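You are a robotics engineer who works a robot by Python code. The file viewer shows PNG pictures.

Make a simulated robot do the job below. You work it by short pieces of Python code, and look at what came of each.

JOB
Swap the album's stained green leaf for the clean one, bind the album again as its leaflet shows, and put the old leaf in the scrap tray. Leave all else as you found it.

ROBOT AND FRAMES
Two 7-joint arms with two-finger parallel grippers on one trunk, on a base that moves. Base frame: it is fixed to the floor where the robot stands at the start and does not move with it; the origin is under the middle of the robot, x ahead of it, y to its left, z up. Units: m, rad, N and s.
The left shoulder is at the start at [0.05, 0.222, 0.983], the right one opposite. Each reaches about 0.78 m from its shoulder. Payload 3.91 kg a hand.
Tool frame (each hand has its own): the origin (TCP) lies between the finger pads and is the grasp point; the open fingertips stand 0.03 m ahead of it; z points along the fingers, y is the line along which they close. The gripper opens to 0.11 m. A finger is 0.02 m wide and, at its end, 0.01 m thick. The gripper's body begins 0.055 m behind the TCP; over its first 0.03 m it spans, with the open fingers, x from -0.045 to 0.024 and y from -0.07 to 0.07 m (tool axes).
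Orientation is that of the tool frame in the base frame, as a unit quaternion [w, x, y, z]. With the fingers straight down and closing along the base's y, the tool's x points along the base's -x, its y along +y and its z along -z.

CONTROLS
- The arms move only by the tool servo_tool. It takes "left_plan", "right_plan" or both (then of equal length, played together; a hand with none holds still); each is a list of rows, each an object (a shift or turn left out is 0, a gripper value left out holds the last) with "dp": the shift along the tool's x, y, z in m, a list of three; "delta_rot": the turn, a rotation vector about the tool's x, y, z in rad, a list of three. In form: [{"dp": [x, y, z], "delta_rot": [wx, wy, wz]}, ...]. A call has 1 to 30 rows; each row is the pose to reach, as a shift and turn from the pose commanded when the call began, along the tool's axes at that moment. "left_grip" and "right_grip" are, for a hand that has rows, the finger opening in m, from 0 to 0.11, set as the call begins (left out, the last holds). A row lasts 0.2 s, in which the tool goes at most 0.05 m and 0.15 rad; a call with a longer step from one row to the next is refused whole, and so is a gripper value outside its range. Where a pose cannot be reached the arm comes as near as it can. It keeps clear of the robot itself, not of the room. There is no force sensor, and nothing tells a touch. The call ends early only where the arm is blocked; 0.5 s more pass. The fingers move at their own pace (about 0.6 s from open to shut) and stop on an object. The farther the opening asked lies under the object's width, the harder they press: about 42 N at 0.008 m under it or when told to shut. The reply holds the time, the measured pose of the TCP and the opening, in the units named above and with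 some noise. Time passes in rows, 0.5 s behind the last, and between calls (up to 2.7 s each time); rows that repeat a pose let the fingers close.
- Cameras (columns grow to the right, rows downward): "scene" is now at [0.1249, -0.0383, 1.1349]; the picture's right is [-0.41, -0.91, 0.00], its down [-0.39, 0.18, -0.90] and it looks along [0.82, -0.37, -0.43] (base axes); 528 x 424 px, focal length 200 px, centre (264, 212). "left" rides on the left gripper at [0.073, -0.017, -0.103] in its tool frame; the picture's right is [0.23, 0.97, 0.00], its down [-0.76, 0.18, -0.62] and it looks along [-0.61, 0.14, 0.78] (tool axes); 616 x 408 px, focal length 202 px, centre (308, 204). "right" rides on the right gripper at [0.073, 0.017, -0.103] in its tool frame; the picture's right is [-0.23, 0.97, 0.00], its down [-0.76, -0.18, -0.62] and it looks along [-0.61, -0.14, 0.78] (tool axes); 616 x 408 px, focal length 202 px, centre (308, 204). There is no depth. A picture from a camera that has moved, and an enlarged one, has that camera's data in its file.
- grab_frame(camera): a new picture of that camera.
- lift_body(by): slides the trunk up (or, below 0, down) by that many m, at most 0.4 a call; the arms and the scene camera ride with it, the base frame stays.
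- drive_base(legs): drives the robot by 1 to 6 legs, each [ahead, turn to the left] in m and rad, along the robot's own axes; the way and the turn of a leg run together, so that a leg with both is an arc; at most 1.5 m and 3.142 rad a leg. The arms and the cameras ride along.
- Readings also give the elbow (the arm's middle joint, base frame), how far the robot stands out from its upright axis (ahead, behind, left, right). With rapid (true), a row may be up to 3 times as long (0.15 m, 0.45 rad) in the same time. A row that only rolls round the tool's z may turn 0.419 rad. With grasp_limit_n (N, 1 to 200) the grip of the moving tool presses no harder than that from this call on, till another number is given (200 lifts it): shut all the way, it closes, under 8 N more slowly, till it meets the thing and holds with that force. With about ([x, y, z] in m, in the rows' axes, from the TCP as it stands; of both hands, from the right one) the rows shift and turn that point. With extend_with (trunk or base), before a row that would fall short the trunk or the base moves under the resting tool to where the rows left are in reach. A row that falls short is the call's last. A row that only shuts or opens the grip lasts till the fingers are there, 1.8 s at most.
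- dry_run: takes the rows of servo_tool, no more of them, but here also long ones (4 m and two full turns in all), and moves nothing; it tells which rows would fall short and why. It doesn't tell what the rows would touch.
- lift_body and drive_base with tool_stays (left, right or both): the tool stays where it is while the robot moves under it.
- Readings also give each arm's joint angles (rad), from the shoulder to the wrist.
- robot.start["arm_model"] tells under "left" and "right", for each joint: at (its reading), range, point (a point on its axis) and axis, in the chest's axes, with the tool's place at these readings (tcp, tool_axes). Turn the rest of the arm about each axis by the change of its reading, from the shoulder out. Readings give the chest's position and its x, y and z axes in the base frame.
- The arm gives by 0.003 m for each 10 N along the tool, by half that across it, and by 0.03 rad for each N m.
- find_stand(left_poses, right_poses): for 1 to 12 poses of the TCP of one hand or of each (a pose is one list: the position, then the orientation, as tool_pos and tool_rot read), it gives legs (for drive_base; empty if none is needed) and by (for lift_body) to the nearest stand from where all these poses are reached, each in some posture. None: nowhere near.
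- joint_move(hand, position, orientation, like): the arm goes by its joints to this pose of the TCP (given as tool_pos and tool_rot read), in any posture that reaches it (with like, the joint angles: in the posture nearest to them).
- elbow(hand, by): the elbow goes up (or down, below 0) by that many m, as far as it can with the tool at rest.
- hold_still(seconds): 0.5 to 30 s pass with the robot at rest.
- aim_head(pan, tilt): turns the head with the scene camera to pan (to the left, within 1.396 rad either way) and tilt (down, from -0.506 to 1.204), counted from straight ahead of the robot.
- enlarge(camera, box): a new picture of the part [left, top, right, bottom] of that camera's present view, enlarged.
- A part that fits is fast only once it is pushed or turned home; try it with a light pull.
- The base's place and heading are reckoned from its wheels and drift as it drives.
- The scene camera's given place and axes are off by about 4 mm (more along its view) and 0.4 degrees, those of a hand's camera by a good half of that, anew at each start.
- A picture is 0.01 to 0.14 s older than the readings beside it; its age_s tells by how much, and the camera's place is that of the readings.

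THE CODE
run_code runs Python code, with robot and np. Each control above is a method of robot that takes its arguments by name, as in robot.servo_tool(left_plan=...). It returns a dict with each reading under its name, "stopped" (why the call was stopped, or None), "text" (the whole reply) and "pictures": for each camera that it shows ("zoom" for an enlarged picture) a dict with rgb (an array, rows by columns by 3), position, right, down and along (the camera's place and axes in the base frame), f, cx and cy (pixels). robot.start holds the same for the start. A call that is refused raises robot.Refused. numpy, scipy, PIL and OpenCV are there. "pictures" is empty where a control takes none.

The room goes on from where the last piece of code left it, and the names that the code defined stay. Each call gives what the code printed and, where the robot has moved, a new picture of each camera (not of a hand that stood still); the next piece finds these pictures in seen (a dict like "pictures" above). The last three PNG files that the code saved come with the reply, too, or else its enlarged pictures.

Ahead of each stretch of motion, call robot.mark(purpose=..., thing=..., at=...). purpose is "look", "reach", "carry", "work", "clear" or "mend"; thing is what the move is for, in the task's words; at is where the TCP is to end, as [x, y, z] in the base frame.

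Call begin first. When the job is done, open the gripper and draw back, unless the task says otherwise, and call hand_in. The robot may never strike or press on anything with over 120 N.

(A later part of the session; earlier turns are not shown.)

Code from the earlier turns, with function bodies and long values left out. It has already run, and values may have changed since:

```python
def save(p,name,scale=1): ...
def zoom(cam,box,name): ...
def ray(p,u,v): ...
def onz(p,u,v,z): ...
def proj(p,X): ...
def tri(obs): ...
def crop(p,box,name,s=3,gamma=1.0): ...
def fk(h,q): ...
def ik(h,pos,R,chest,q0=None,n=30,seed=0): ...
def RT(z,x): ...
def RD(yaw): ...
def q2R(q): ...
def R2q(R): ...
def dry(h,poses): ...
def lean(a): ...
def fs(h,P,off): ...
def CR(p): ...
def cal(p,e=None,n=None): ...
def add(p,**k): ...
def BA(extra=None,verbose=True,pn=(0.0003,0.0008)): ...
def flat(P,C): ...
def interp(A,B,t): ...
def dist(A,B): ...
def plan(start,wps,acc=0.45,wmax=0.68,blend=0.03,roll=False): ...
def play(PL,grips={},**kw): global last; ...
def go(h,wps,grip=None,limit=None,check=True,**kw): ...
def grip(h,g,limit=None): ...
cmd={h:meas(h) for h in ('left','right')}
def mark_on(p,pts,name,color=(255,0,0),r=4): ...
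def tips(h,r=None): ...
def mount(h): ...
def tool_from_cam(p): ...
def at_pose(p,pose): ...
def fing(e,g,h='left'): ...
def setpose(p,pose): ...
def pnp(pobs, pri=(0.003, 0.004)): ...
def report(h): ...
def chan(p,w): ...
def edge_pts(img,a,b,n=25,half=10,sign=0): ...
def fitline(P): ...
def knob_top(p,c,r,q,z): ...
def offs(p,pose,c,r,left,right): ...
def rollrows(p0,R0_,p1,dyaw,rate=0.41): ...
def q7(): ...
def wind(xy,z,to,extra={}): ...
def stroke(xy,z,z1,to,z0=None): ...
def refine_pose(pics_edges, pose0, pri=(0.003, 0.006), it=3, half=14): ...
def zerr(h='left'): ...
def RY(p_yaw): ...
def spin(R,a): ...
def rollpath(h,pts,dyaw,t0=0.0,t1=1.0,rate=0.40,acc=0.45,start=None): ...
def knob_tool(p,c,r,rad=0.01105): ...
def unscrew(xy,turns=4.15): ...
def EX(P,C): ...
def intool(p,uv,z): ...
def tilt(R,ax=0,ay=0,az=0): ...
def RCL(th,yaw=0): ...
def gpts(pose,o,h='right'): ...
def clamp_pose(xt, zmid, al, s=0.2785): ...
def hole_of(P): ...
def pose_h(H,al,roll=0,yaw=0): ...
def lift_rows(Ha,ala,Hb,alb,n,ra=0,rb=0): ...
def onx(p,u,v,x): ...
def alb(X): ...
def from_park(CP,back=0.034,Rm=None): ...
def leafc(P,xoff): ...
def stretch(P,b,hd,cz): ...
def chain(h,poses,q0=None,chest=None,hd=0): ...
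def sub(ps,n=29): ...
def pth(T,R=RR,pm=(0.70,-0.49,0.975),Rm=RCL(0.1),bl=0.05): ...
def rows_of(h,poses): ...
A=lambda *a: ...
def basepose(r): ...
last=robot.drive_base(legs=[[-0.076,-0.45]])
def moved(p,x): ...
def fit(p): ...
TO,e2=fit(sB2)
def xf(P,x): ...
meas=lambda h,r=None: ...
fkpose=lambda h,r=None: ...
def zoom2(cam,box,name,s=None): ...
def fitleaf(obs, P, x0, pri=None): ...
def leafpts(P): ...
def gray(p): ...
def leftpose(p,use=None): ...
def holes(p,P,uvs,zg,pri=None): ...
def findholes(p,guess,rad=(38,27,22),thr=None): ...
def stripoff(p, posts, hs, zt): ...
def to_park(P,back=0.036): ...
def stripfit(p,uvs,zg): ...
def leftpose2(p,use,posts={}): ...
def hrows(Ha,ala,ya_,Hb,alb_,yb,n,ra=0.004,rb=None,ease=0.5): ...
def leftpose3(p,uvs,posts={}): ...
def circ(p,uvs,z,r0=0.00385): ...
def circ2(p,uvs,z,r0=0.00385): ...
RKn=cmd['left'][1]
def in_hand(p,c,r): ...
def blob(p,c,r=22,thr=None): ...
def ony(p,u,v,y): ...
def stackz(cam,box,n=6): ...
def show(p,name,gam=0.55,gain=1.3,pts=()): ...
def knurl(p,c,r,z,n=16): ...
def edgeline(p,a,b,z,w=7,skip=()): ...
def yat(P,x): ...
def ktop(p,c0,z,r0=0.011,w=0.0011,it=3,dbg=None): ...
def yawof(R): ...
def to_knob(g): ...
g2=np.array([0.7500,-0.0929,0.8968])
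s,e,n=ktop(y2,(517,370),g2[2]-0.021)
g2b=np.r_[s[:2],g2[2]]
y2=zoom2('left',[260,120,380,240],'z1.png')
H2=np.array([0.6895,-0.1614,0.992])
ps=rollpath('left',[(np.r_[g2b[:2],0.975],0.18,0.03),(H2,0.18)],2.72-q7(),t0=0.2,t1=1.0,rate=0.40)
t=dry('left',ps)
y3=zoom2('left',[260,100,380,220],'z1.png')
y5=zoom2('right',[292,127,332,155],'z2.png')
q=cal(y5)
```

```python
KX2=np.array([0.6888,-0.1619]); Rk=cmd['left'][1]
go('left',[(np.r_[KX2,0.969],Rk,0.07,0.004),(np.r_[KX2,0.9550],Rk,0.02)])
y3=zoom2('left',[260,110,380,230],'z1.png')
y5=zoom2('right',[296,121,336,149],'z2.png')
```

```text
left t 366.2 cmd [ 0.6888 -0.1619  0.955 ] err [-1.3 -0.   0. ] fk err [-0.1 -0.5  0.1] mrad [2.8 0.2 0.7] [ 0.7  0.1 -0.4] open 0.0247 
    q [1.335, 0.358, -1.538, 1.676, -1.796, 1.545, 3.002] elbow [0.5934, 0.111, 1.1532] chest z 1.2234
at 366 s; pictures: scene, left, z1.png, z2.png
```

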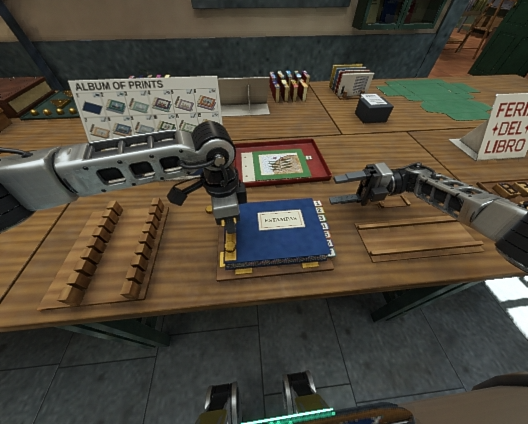

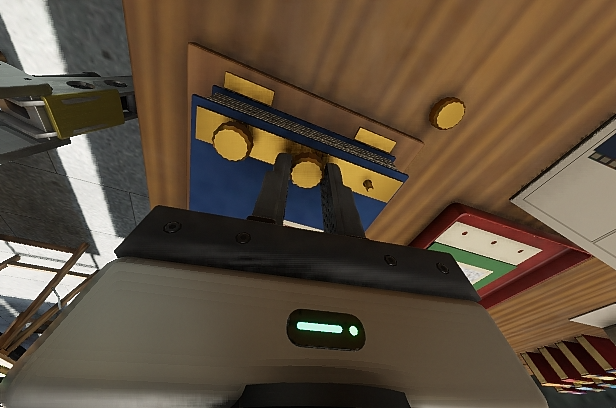

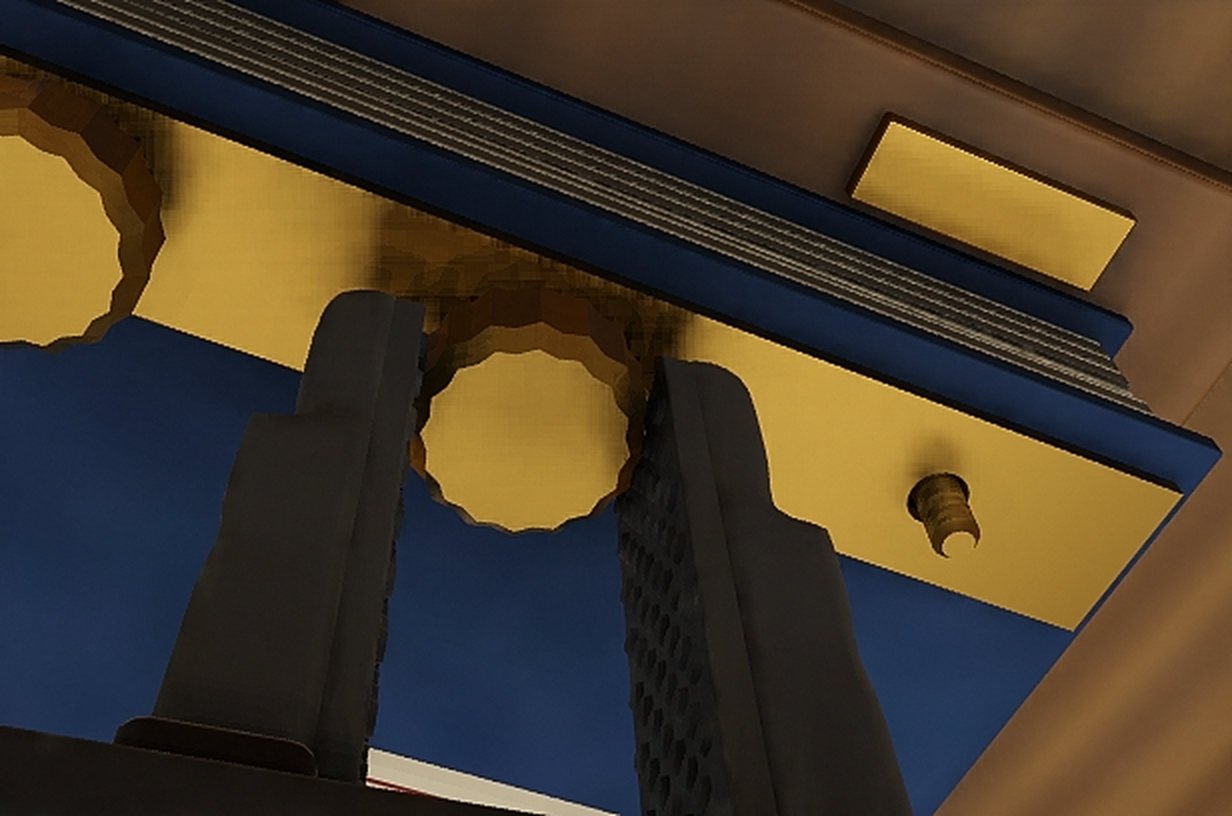

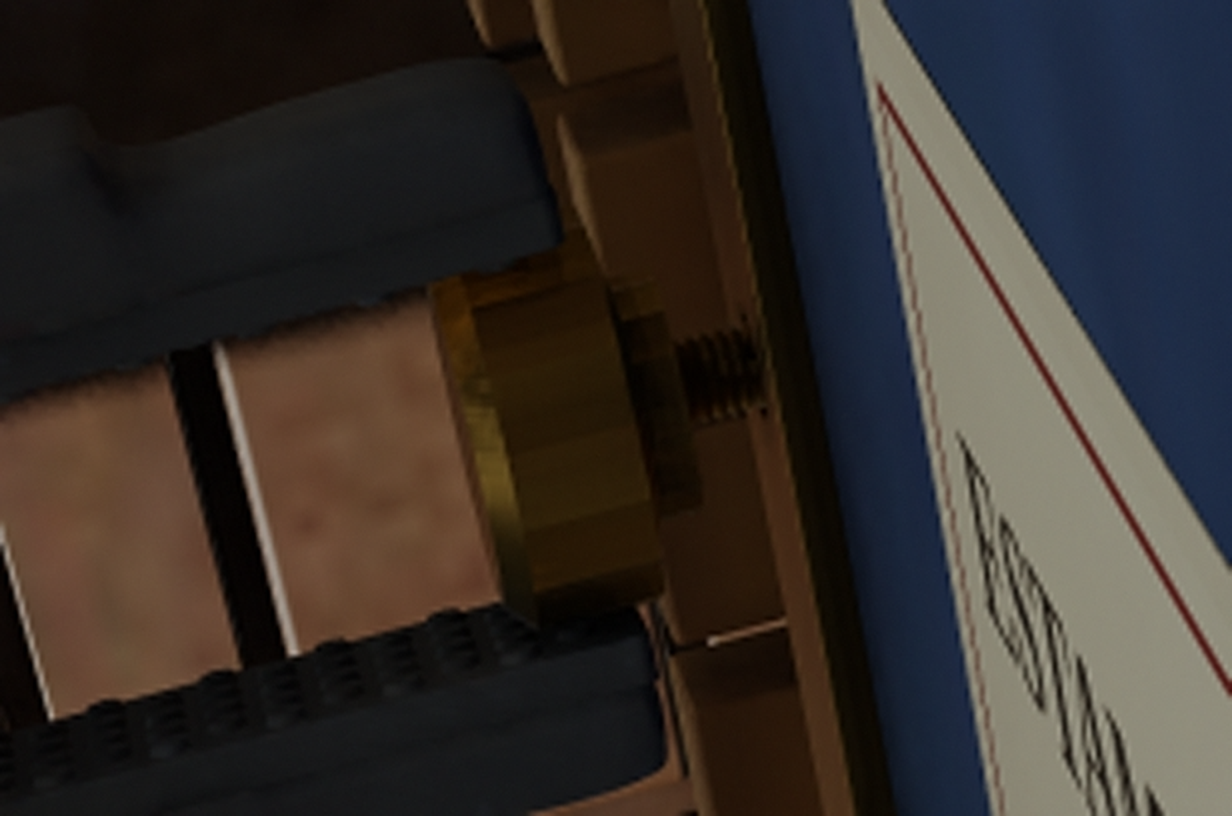

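```python
print('collar',ony(cal(y5),678,391,-0.1606)); k2s=knurl(y3,(526,441),(103,90),0.9335); print(k2s)
robot.mark(purpose='work',thing='second knob',at=[float(KX2[0]),float(KX2[1]),0.9485])
turn=0
p=np.r_[KX2,0.9535]; R=cmd['left'][1]; d=-2.92-q7()
play({'left':[(p,R)]+rollrows(p,R,np.r_[KX2,0.9522],d)},{}); turn+=d
ya_=zoom2('right',[296,121,336,149],'z1.png')
z=0.9525
wind(KX2,z,2.90)
turn+=stroke(KX2,z,z-0.0014,-2.90,z0=z-0.0004)
print(turn/2/np.pi,zerr())
y5=zoom2('right',[296,121,336,149],'z2.png')
```

```text
collar [ 0.6877 -0.1606  0.9194]
{'best_n': 16, 'amp': np.float64(0.129), 'world': np.float64(12.7), 'hand': np.float64(6.2), 'c': array([ 0.6887, -0.1616,  0.011 ])}
left t 370.0 cmd [ 0.6888 -0.1619  0.9522] err [-0.7  0.8  0.6] fk err [-0.1 -0.3  1.6] mrad [ 1.7 -1.   4.5] [ 1.2 -1.5  5.6] open 0.0247 
    q [1.503, 0.346, -1.749, 1.674, -1.658, 1.379, -2.889] elbow [0.6053, 0.1085, 1.2019] chest z 1.2235 
left t 374.2 cmd [ 0.6888 -0.1619  0.9525] err [-2.1 -1.2 -0.5] fk err [-2.  -0.6  0.1] mrad [-1.5 -4.2  4.9] [-3.3 -4.7  4.9] open 0.0329 
    q [1.339, 0.361, -1.541, 1.684, -1.796, 1.539, 2.88] elbow [0.5955, 0.1136, 1.1521] chest z 1.2198 
left t 378.4 cmd [ 0.6888 -0.1619  0.9511] err [-2.4 -0.7  0.9] fk err [-1.  -0.9  0.2] mrad [ 1.7 -1.  -5.6] [ 2.8 -3.2 -3.8] open 0.0249 
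    q [1.51, 0.342, -1.766, 1.672, -1.655, 1.365, -2.887] elbow [0.6049, 0.1088, 1.2006] chest z 1.2236 
-1.862431144061359 0.0005666532519582601
at 378 s; pictures: scene, left, z1.png, z2.png
```

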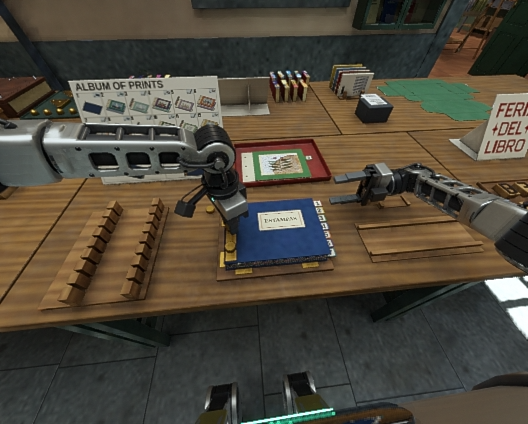

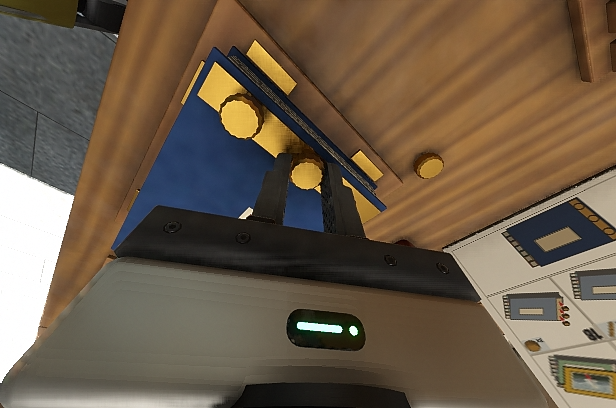

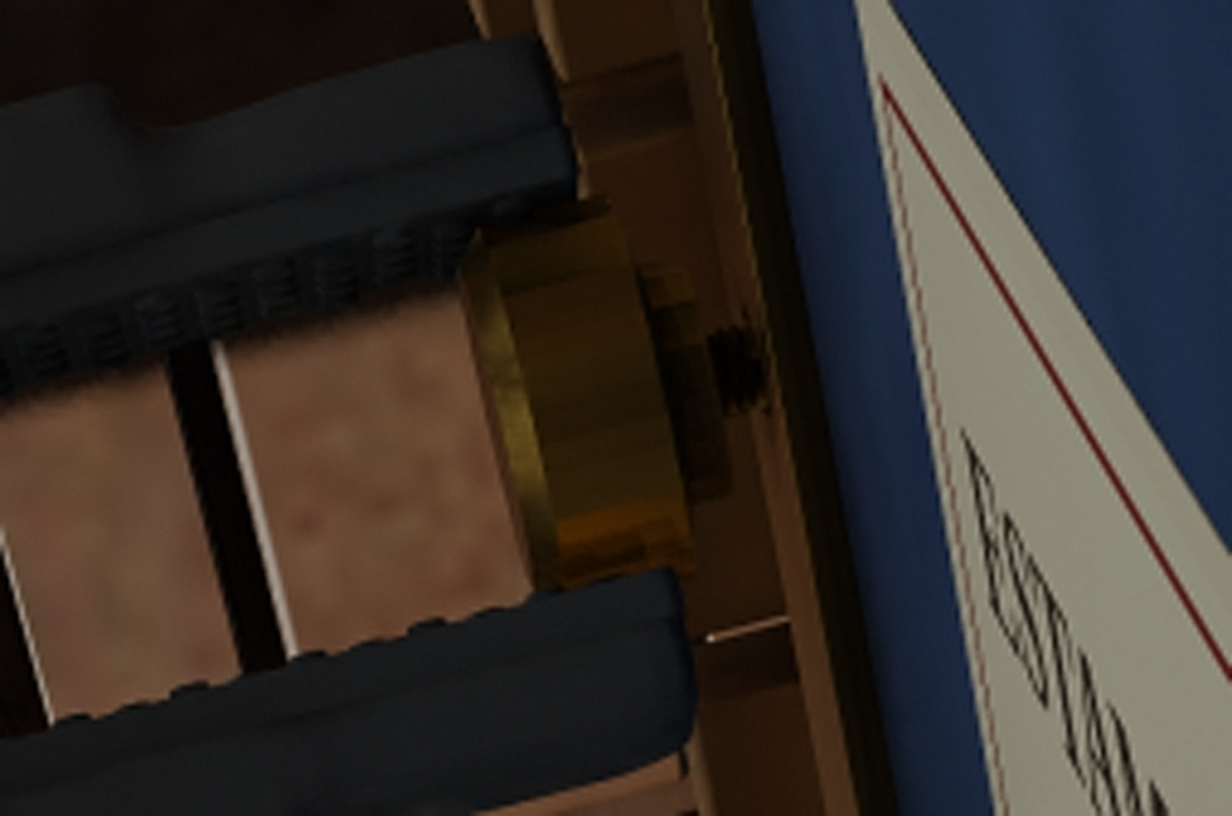

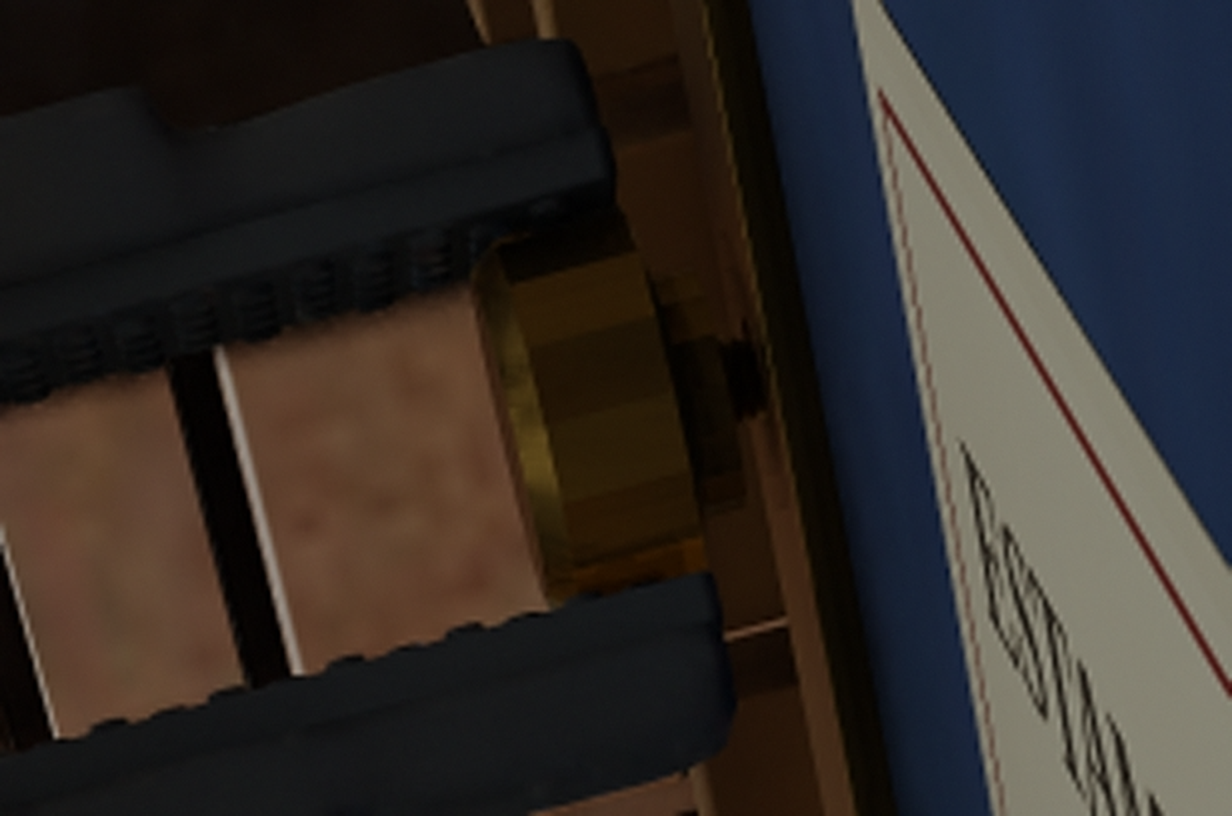

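```python
print('collar',ony(cal(y5),706,378,-0.1606),ony(cal(y5),720,386,-0.1606))
for z in (0.9516,0.9507):
    wind(KX2,z,2.92)
    turn+=stroke(KX2,z,z-0.0013,-2.90,z0=z-0.0003)
print(turn/2/np.pi)
rest=8*np.pi+turn+0.6; print('rest',rest)
z=0.9499
wind(KX2,z,-2.6+rest)
turn+=stroke(KX2,z,z-0.0007,q7()-rest,z0=z-0.0003)
print(turn/2/np.pi,zerr())
y3=zoom2('left',[260,110,380,230],'z1.png'); print(knurl(y3,(525,452),(104,90),0.9298))
y5=zoom2('right',[296,121,336,149],'z2.png'); show(y5,'z2.png')
```

```text
collar [ 0.6881 -0.1606  0.9173] [ 0.6873 -0.1606  0.9165]
left t 382.4 cmd [ 0.6888 -0.1619  0.9516] err [-1.7 -1.2 -0.9] fk err [-3.8 -0.8 -0.8] mrad [ 1.4 -1.4  6.2] [ 0.7 -1.7  3. ] open 0.033 
    q [1.354, 0.356, -1.562, 1.679, -1.782, 1.527, 2.909] elbow [0.5964, 0.1123, 1.1565] chest z 1.2189 
left t 386.7 cmd [ 0.6888 -0.1619  0.9503] err [-1.2 -0.7 -0.5] fk err [-2.1 -2.   0. ] mrad [-3.8 -2.4 -3.6] [-3.2 -3.2 -2.2] open 0.0254 
    q [1.506, 0.344, -1.761, 1.676, -1.658, 1.363, -2.885] elbow [0.6035, 0.1081, 1.2] chest z 1.2226 
left t 391.0 cmd [ 0.6888 -0.1619  0.9507] err [-1.7 -0.6 -1.2] fk err [-0.7 -1.6 -0.9] mrad [-1.4 -1.4  1.7] [-2.7  0.2  3.4] open 0.0325 
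    q [1.353, 0.36, -1.56, 1.679, -1.78, 1.525, 2.901] elbow [0.5963, 0.1123, 1.1573] chest z 1.2179 
left t 395.3 cmd [ 0.6888 -0.1619  0.9494] err [-2.1 -0.9 -0.2] fk err [-2.2 -1.3 -0.8] mrad [-2.1 -3.4  2.4] [-2.1 -2.2  0.1] open 0.0247 
    q [1.517, 0.342, -1.775, 1.676, -1.648, 1.353, -2.878] elbow [0.6053, 0.1075, 1.1986] chest z 1.221 
-3.710220033358264
rest 2.4207412287183474
left t 398.2 cmd [ 0.6888 -0.1619  0.9499] err [-2.8  0.2 -1.7] fk err [-3.4 -0.4 -2.2] mrad [-2.8 -2.9  2. ] [-1.6 -1.4  1.2] open 0.0324 
    q [1.457, 0.354, -1.7, 1.681, -1.698, 1.414, -0.182] elbow [0.6011, 0.1121, 1.1847] chest z 1.2196 
left t 400.6 cmd [ 0.6888 -0.1619  0.9492] err [-0.8 -0.9 -0.2] fk err [-0.9 -1.2 -0.3] mrad [ 6.   3.9 13.5] [ 4.   2.4 12. ] open 0.0252 
    q [1.51, 0.337, -1.77, 1.665, -1.649, 1.363, -2.594] elbow [0.6052, 0.1058, 1.203] chest z 1.2226 
-4.095492965855137 -0.00023124763066167953
{'best_n': 16, 'amp': np.float64(0.132), 'world': np.float64(9.9), 'hand': np.float64(11.1), 'c': array([ 0.6882, -0.1614,  0.011 ])}
at 401 s; pictures: scene, left, z1.png, z2.png
```

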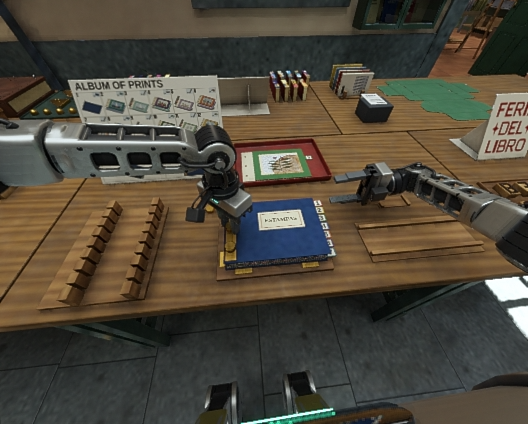

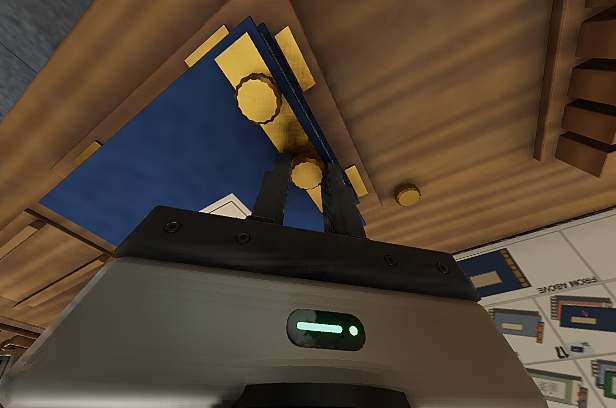

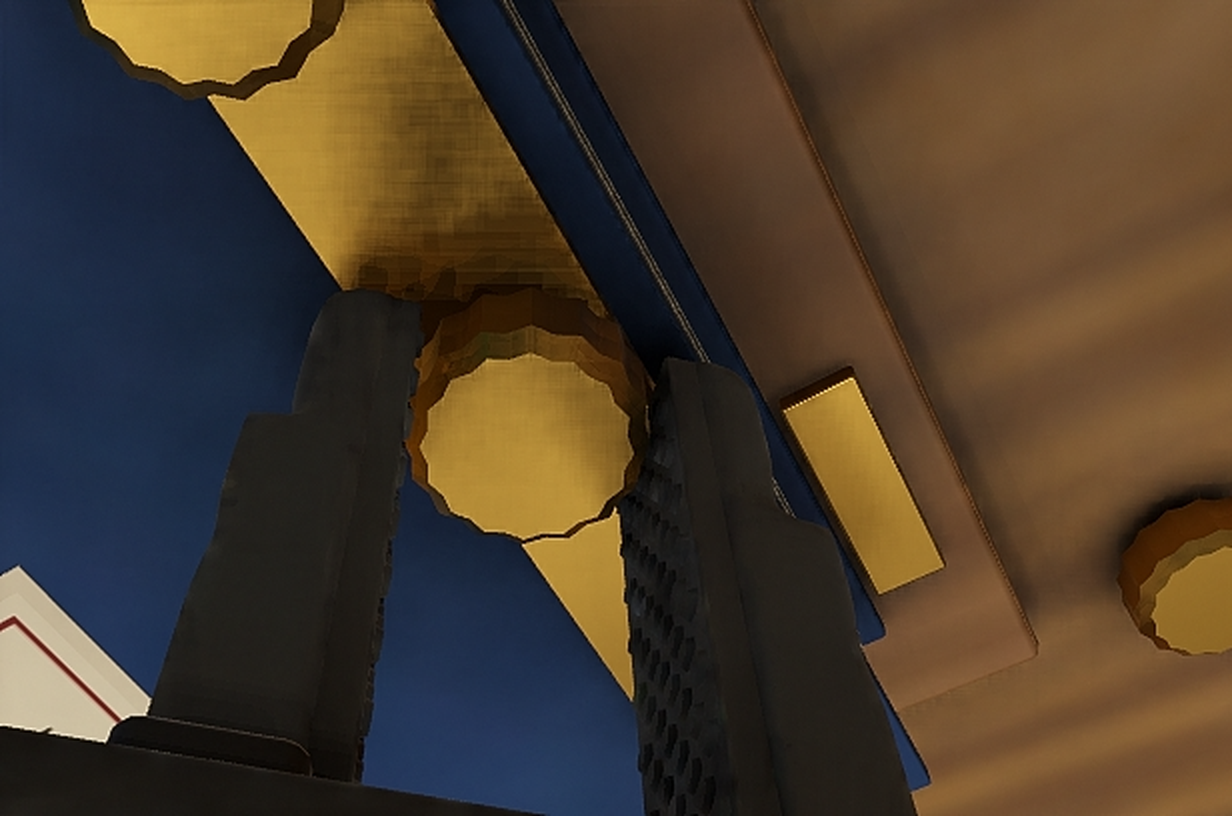

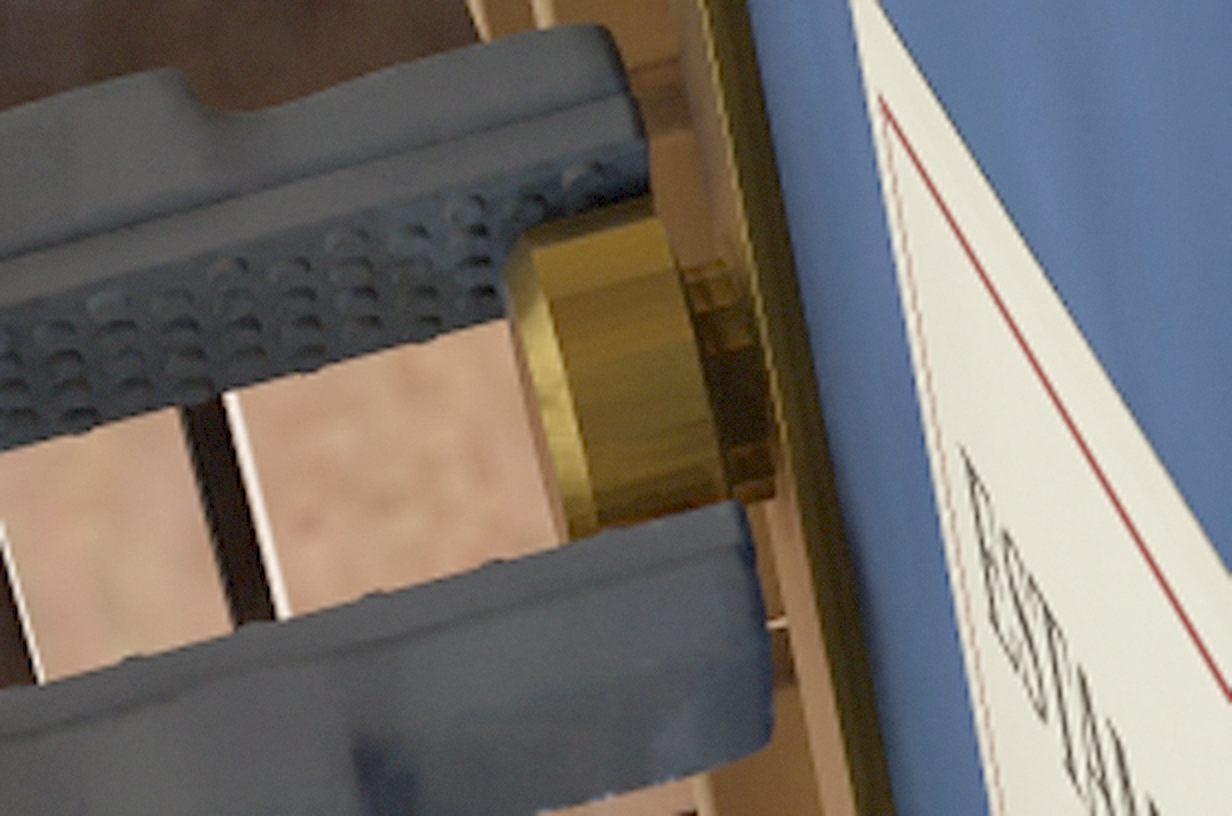

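```python
print('collar',ony(cal(y5),750,374,-0.1606))
y7=zoom2('left',[360,160,450,220],'z1.png')
c=proj(cal(y7),(0.801,-0.095,0.8758)); print(c,ktop(y7,c,0.8758,w=0.002))
c=proj(cal(y2),(0.801,-0.095,0.8758)); print(c)
g3=np.array([0.8010,-0.0950,0.8968])
ps,dy=to_knob(g3); print(dy,len(ps))
for p,R in ps: print(np.round(p,4),round(np.degrees(yawof(R))))
print(dry('left',ps))
```

```text
collar [ 0.6875 -0.1606  0.9143]
[722.4779 498.5076] (array([ 0.8013, -0.0992,  0.0109]), np.float64(0.0001892953153358485), 192)
[ 49.2347 282.7201]
2.3579999999999983 13
[ 0.6888 -0.1619  0.9492] 134
[ 0.6888 -0.1619  0.9557] 134
[ 0.6911 -0.1605  0.97  ] 143
[ 0.7016 -0.1543  0.982 ] 163
[ 0.7263 -0.1395  0.9817] -178
[ 0.7515 -0.1245  0.9794] -159
[ 0.7761 -0.1098  0.9756] -139
[ 0.7945 -0.0989  0.9653] -120
[ 0.801 -0.095  0.944] -101
[ 0.801  -0.095   0.9255] -91
[ 0.801  -0.095   0.9122] -91
[ 0.801 -0.095  0.903] -91
[ 0.801  -0.095   0.8968] -91
every row is in reach
at 401 s; pictures: scene, z1.png
```

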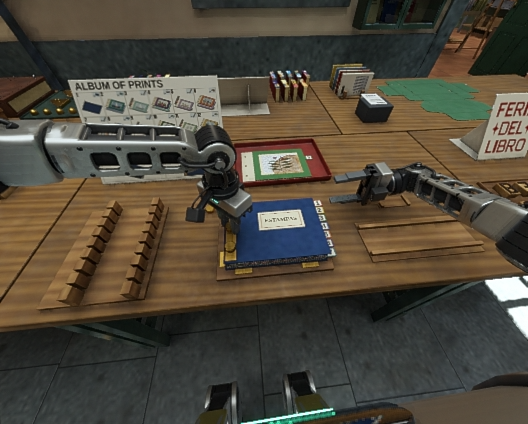

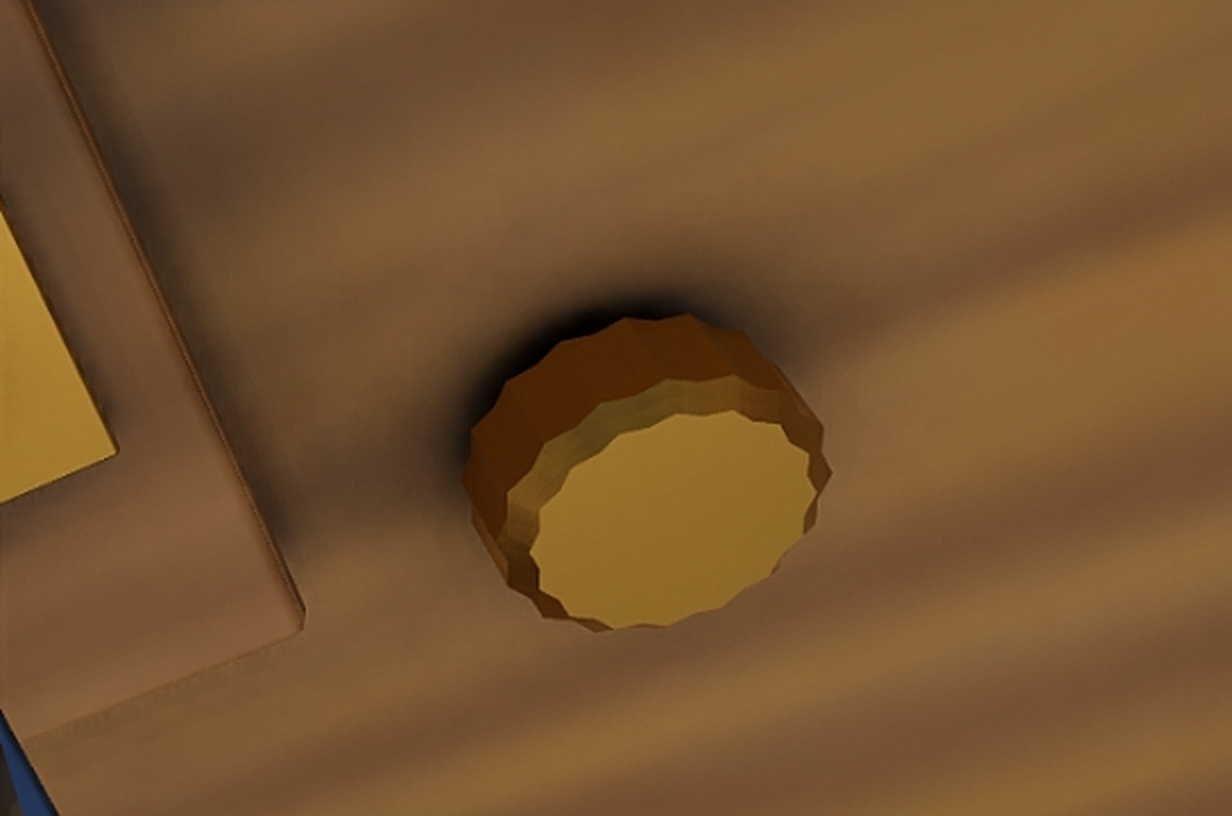

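```python
g3=np.array([0.8012,-0.0961,0.8968])
ps,dy=to_knob(g3)
robot.mark(purpose='reach',thing='third knob',at=g3.tolist())
play({'left':[ps[0]]+ps},{'left':0.035},rapid=True)
y2=zoom2('left',[260,120,380,240],'z1.png')
s,e,n=ktop(y2,(527,377),g3[2]-0.0213,w=0.002); print(s,e,s[:2]-g3[:2])
```

```text
left t 404.0 cmd [ 0.8012 -0.0961  0.8968] err [-2.2  0.4 -1.4] fk err [-3.1 -1.5 -0.6] mrad [-1.4  1.4 -3.2] [-2.4  3.8 -3.2] open 0.0351 
    q [1.408, 0.314, -1.766, 1.145, -1.609, 1.285, -0.742] elbow [0.6013, 0.0967, 1.1669] chest z 1.219 
[ 0.8006 -0.0956  0.0109] 0.0002754179720568566 [-0.0006  0.0005]
at 404 s; pictures: scene, left, z1.png
```

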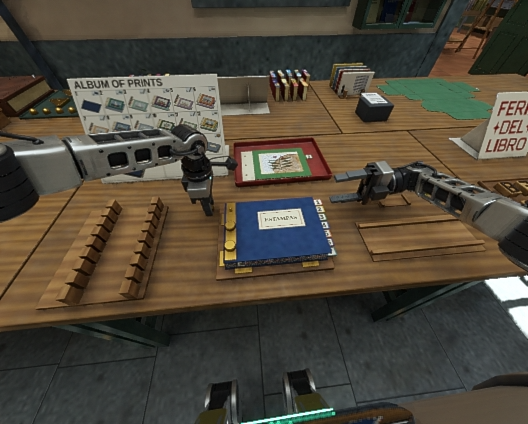

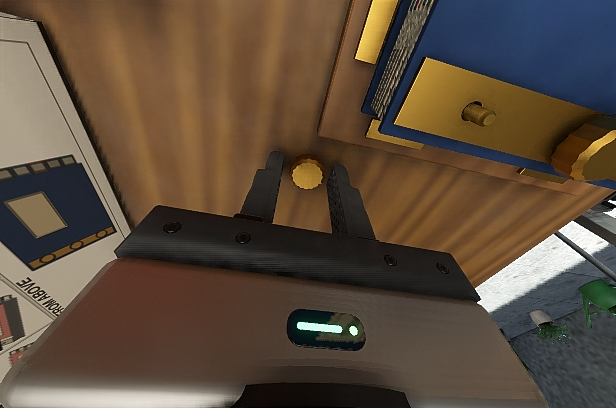

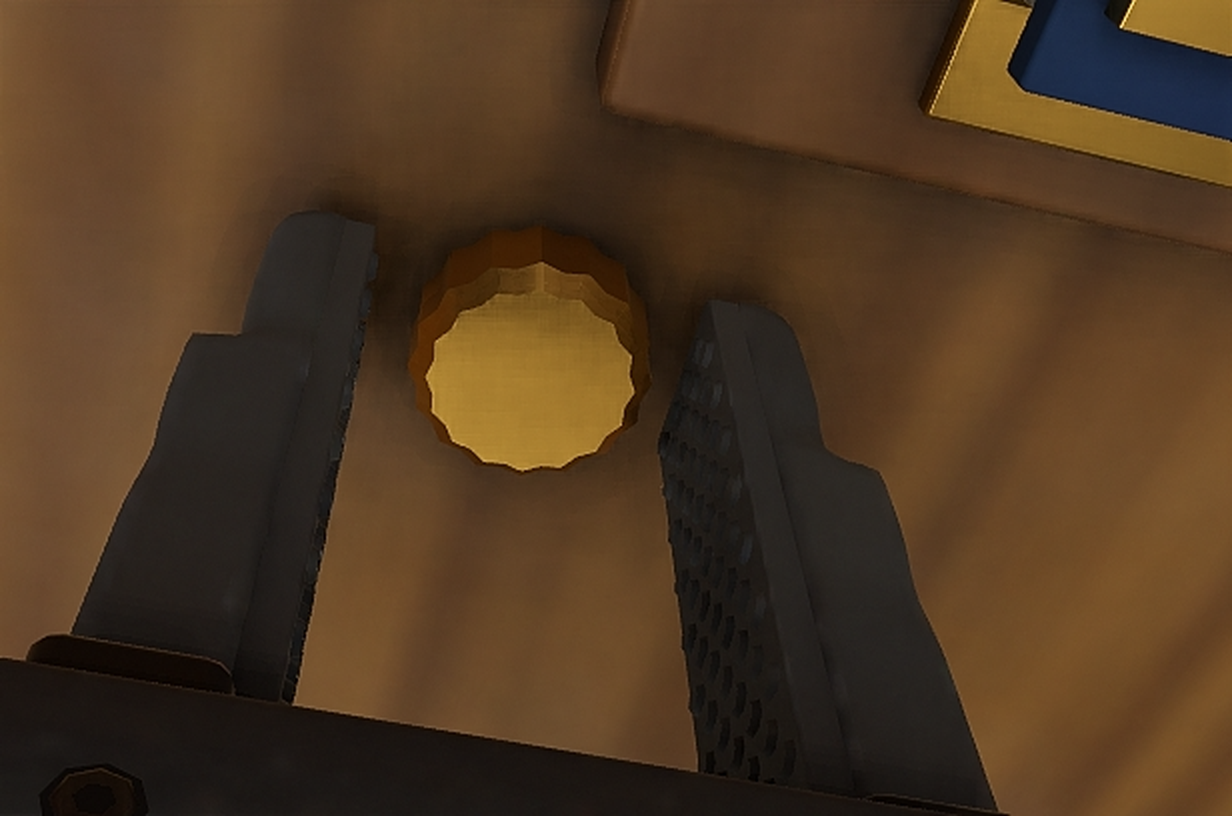

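```python
sp=dict(seen['scene']); sp['cam']='scene'; sp=moved(sp,TO); q=cal(sp)
print(onz(q,228,176,0.862),onz(q,102,183,0.862))
g3b=np.r_[s[:2]*0.7+g3[:2]*0.3,g3[2]]
H3=np.array([0.7452,-0.1629,0.992])
psc=rollpath('left',[(np.r_[g3b[:2],0.975],0.18,0.03),(H3,0.18)],2.62-q7(),t0=0.2,t1=1.0,rate=0.40,start=(g3b,RKn))
for p,R in psc: print(np.round(p,3),round(np.degrees(yawof(R))),np.round(p+R@mount('left')[0],3))
print(dry('left',psc))
```

```text
[ 0.9496 -0.148   0.862 ] [0.964  0.2761 0.862 ]
[ 0.801 -0.096  0.901] -91 [ 0.817 -0.169  1.004]
[ 0.801 -0.096  0.906] -91 [ 0.817 -0.169  1.009]
[ 0.801 -0.096  0.918] -82 [ 0.829 -0.165  1.021]
[ 0.801 -0.096  0.932] -62 [ 0.85  -0.153  1.035]
[ 0.8   -0.097  0.949] -43 [ 0.865 -0.134  1.052]
[ 0.796 -0.102  0.964] -24 [ 0.87  -0.115  1.067]
[ 0.788 -0.111  0.975] -4 [ 0.862 -0.1    1.078]
[ 0.778 -0.123  0.982] 15 [ 0.844 -0.088  1.085]
[ 0.767 -0.136  0.985] 34 [ 0.818 -0.081  1.088]
[ 0.759 -0.147  0.988] 53 [ 0.788 -0.078  1.091]
[ 0.751 -0.156  0.99 ] 73 [ 0.756 -0.081  1.093]
[ 0.748 -0.16   0.991] 92 [ 0.728 -0.087  1.094]
[ 0.745 -0.163  0.992] 101 [ 0.714 -0.095  1.095]
every row is in reach
at 404 s; pictures: scene
```

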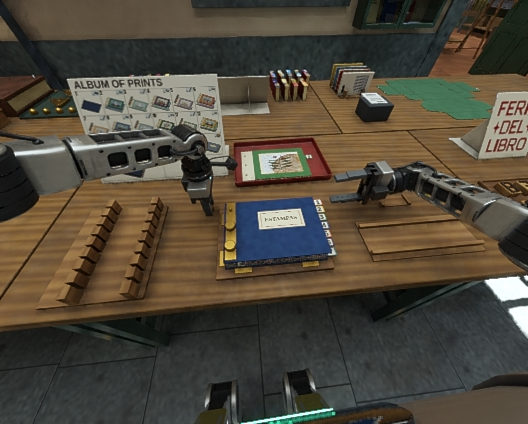

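```python
play({'left':[(g3b,RKn),(g3b,RKn)]},{'left':0.012})
assert 0.023<last['left_opening']<0.027
robot.mark(purpose='carry',thing='third knob',at=[0.7452,-0.1629,0.954])
play({'left':psc},{},rapid=True)
y3=zoom2('left',[260,100,380,220],'z1.png')
y5=zoom2('right',[289,108,329,136],'z2.png'); show(y5,'z2.png')
```

```text
left t 404.8 cmd [ 0.8008 -0.0958  0.8968] err [-1.2 -2.3 -0.9] fk err [-3.  -3.4 -0.6] mrad [-1.4  1.4 -3.2] [-2.9  3.9 -4.2] open 0.0249 
    q [1.408, 0.311, -1.766, 1.145, -1.609, 1.285, -0.74] elbow [0.6028, 0.0994, 1.1669] chest z 1.219 
left t 408.0 cmd [ 0.7452 -0.1629  0.992 ] err [-2.5 -0.7 -0.6] fk err [-2.3 -1.6 -1.1] mrad [ 0.   0.  -1.2] [-0.2  0.2 -3.2] open 0.0249 
    q [1.581, 0.279, -1.723, 1.438, -1.541, 1.424, 2.925] elbow [0.6101, 0.0873, 1.2218] chest z 1.2225
at 408 s; pictures: scene, left, z1.png, z2.png
```

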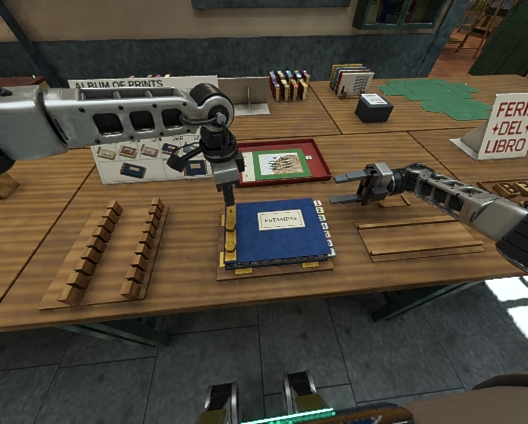

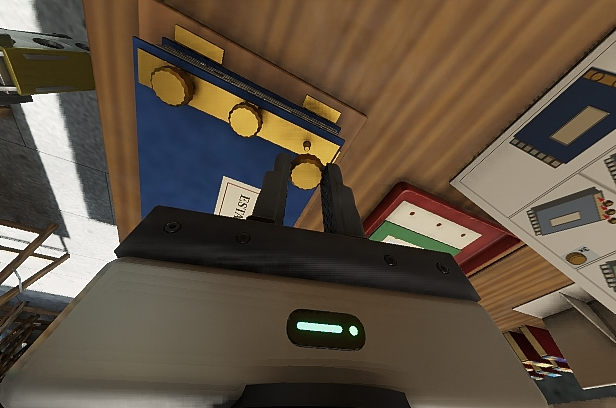

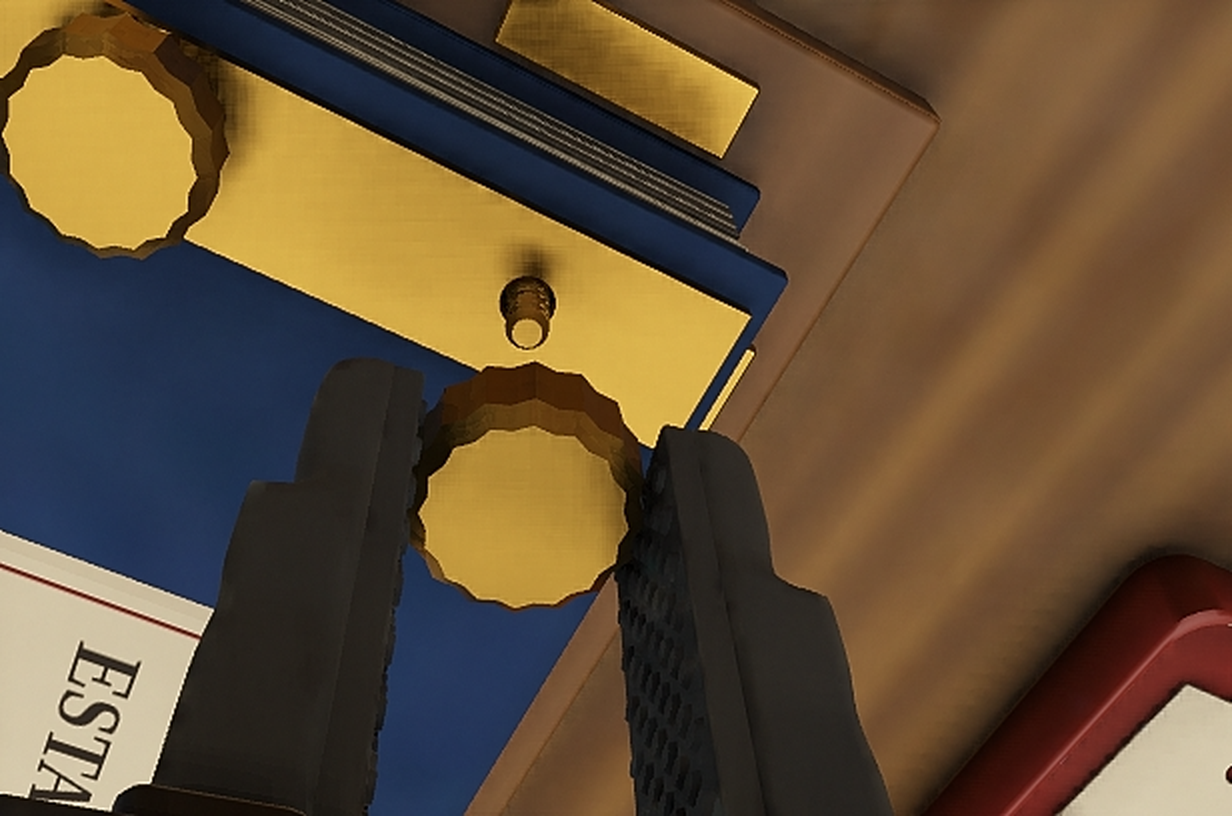

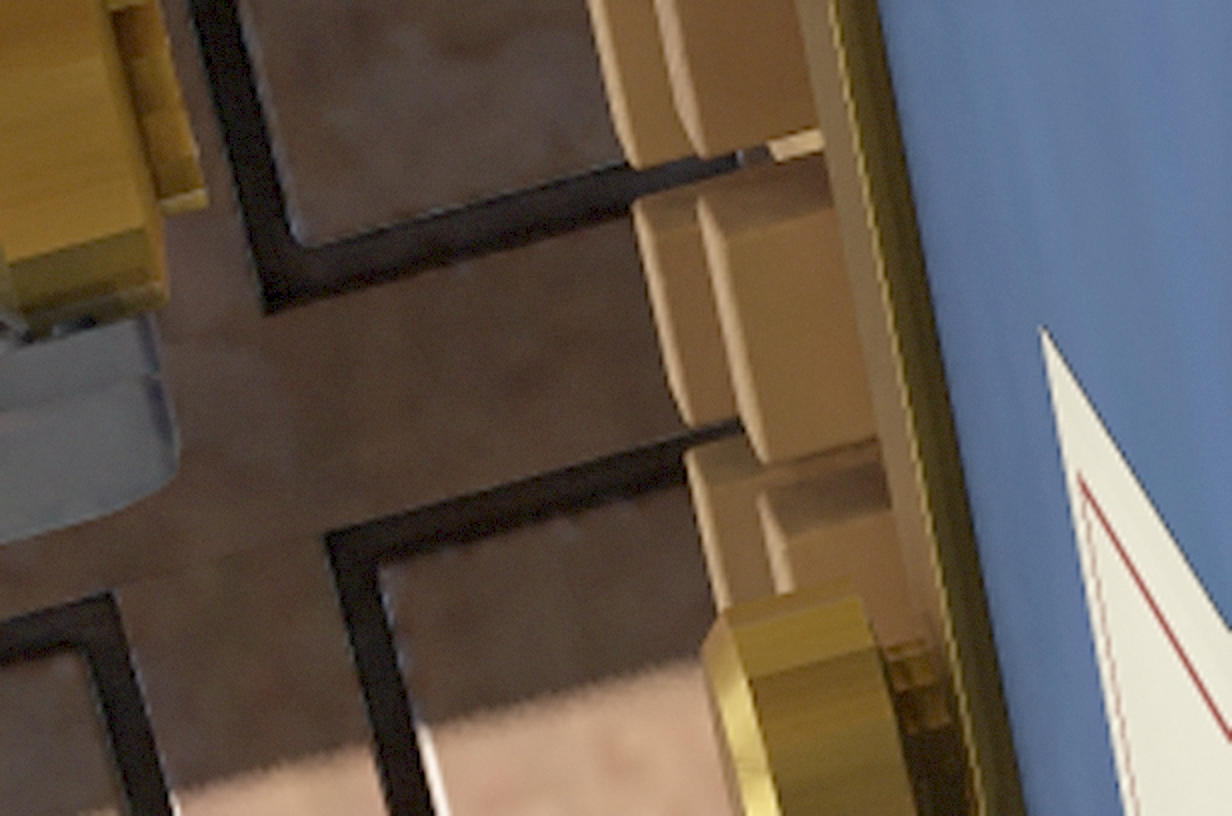

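```python
in_hand(y3,(525,516),(103,90))
q=cal(y3)
for z in (0.9242,0.9252):
    a=onz(q,527,333,z); b=ktop(y3,(98,152),z+0.0055)[0]; print(z,a,b,np.linalg.norm(a[:2]-b[:2]))
k3s=knurl(y3,(525,516),(103,90),0.992-0.021); print(k3s)
y5=zoom2('right',[283,96,323,124],'z2.png'); show(y5,'z2.png')
```

```text
0.018 tool xy mm [ 1.26 -0.46] r 10.7 0.19
0.019 tool xy mm [ 0.67 -0.33] r 10.79 0.19
0.02 tool xy mm [ 0.09 -0.2 ] r 10.88 0.19
0.021 tool xy mm [-0.49 -0.07] r 10.96 0.19
0.022 tool xy mm [-1.08  0.06] r 11.05 0.19
0.9242 [ 0.745  -0.1624  0.9242] [ 0.6885 -0.1613  0.0111] 0.05650018129727376
0.9252 [ 0.7448 -0.162   0.9252] [ 0.6886 -0.1609  0.011 ] 0.0561735921286461
{'best_n': 16, 'amp': np.float64(0.132), 'world': np.float64(19.3), 'hand': np.float64(7.8), 'c': array([ 0.7452, -0.1634,  0.011 ])}
at 408 s; pictures: z2.png
```

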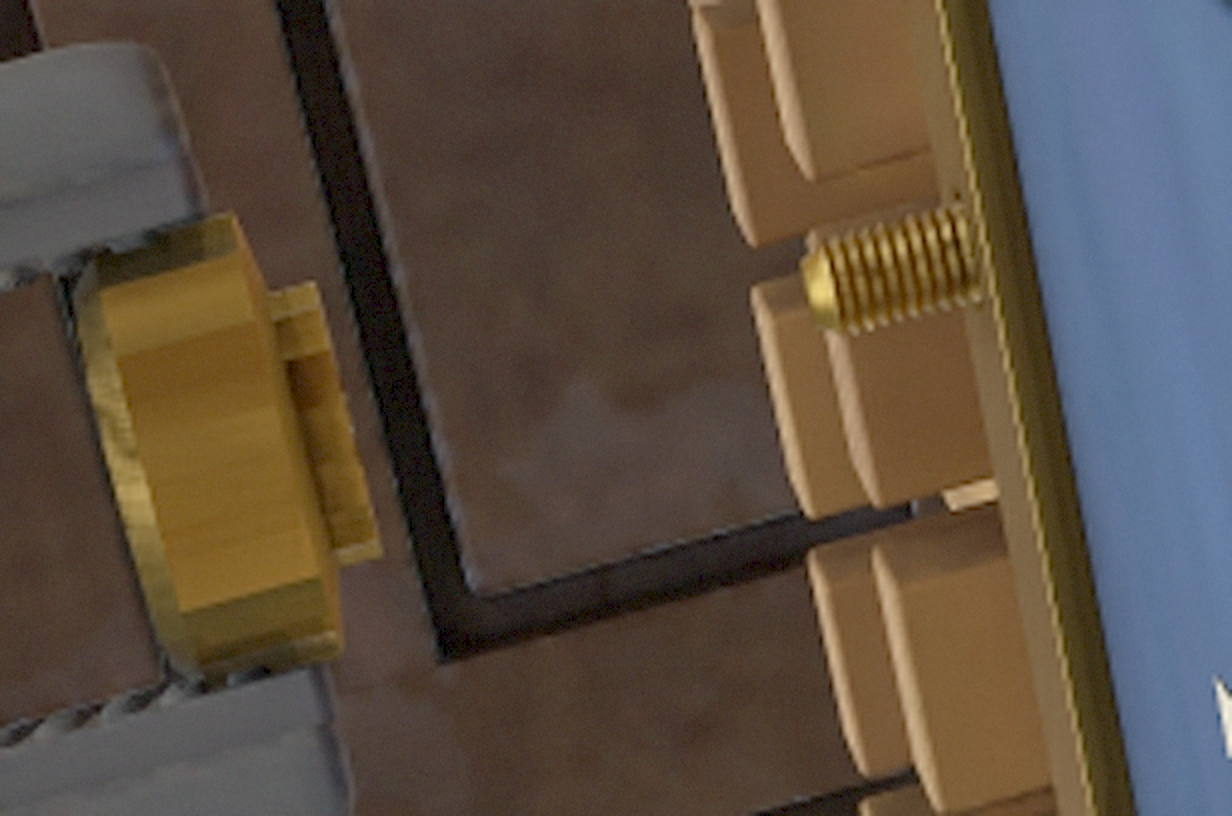

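```python
q=cal(y5); print('post',ony(q,806,293,-0.1617),'collar',ony(q,348,418,-0.1625))
KX3=np.array([0.7450,-0.1619]); Rk=cmd['left'][1]
go('left',[(np.r_[KX3,0.969],Rk,0.07,0.004),(np.r_[KX3,0.9548],Rk,0.02)])
y3=zoom2('left',[260,110,380,230],'z1.png')
BX3=[290,92,330,120]
y5=zoom2('right',BX3,'z2.png'); show(y5,'z2.png')
```

```text
post [ 0.7436 -0.1617  0.9245] collar [ 0.744  -0.1625  0.9548]
left t 409.6 cmd [ 0.745  -0.1619  0.9548] err [-2.  -0.3 -0.2] fk err [-2.8 -1.  -0.9] mrad [ 0.  0. -4.] [ 0.4  1.2 -5.8] open 0.0249 
    q [1.518, 0.272, -1.758, 1.417, -1.59, 1.365, 2.918] elbow [0.6098, 0.0864, 1.2016] chest z 1.2225
at 410 s; pictures: scene, left, z1.png, z2.png
```

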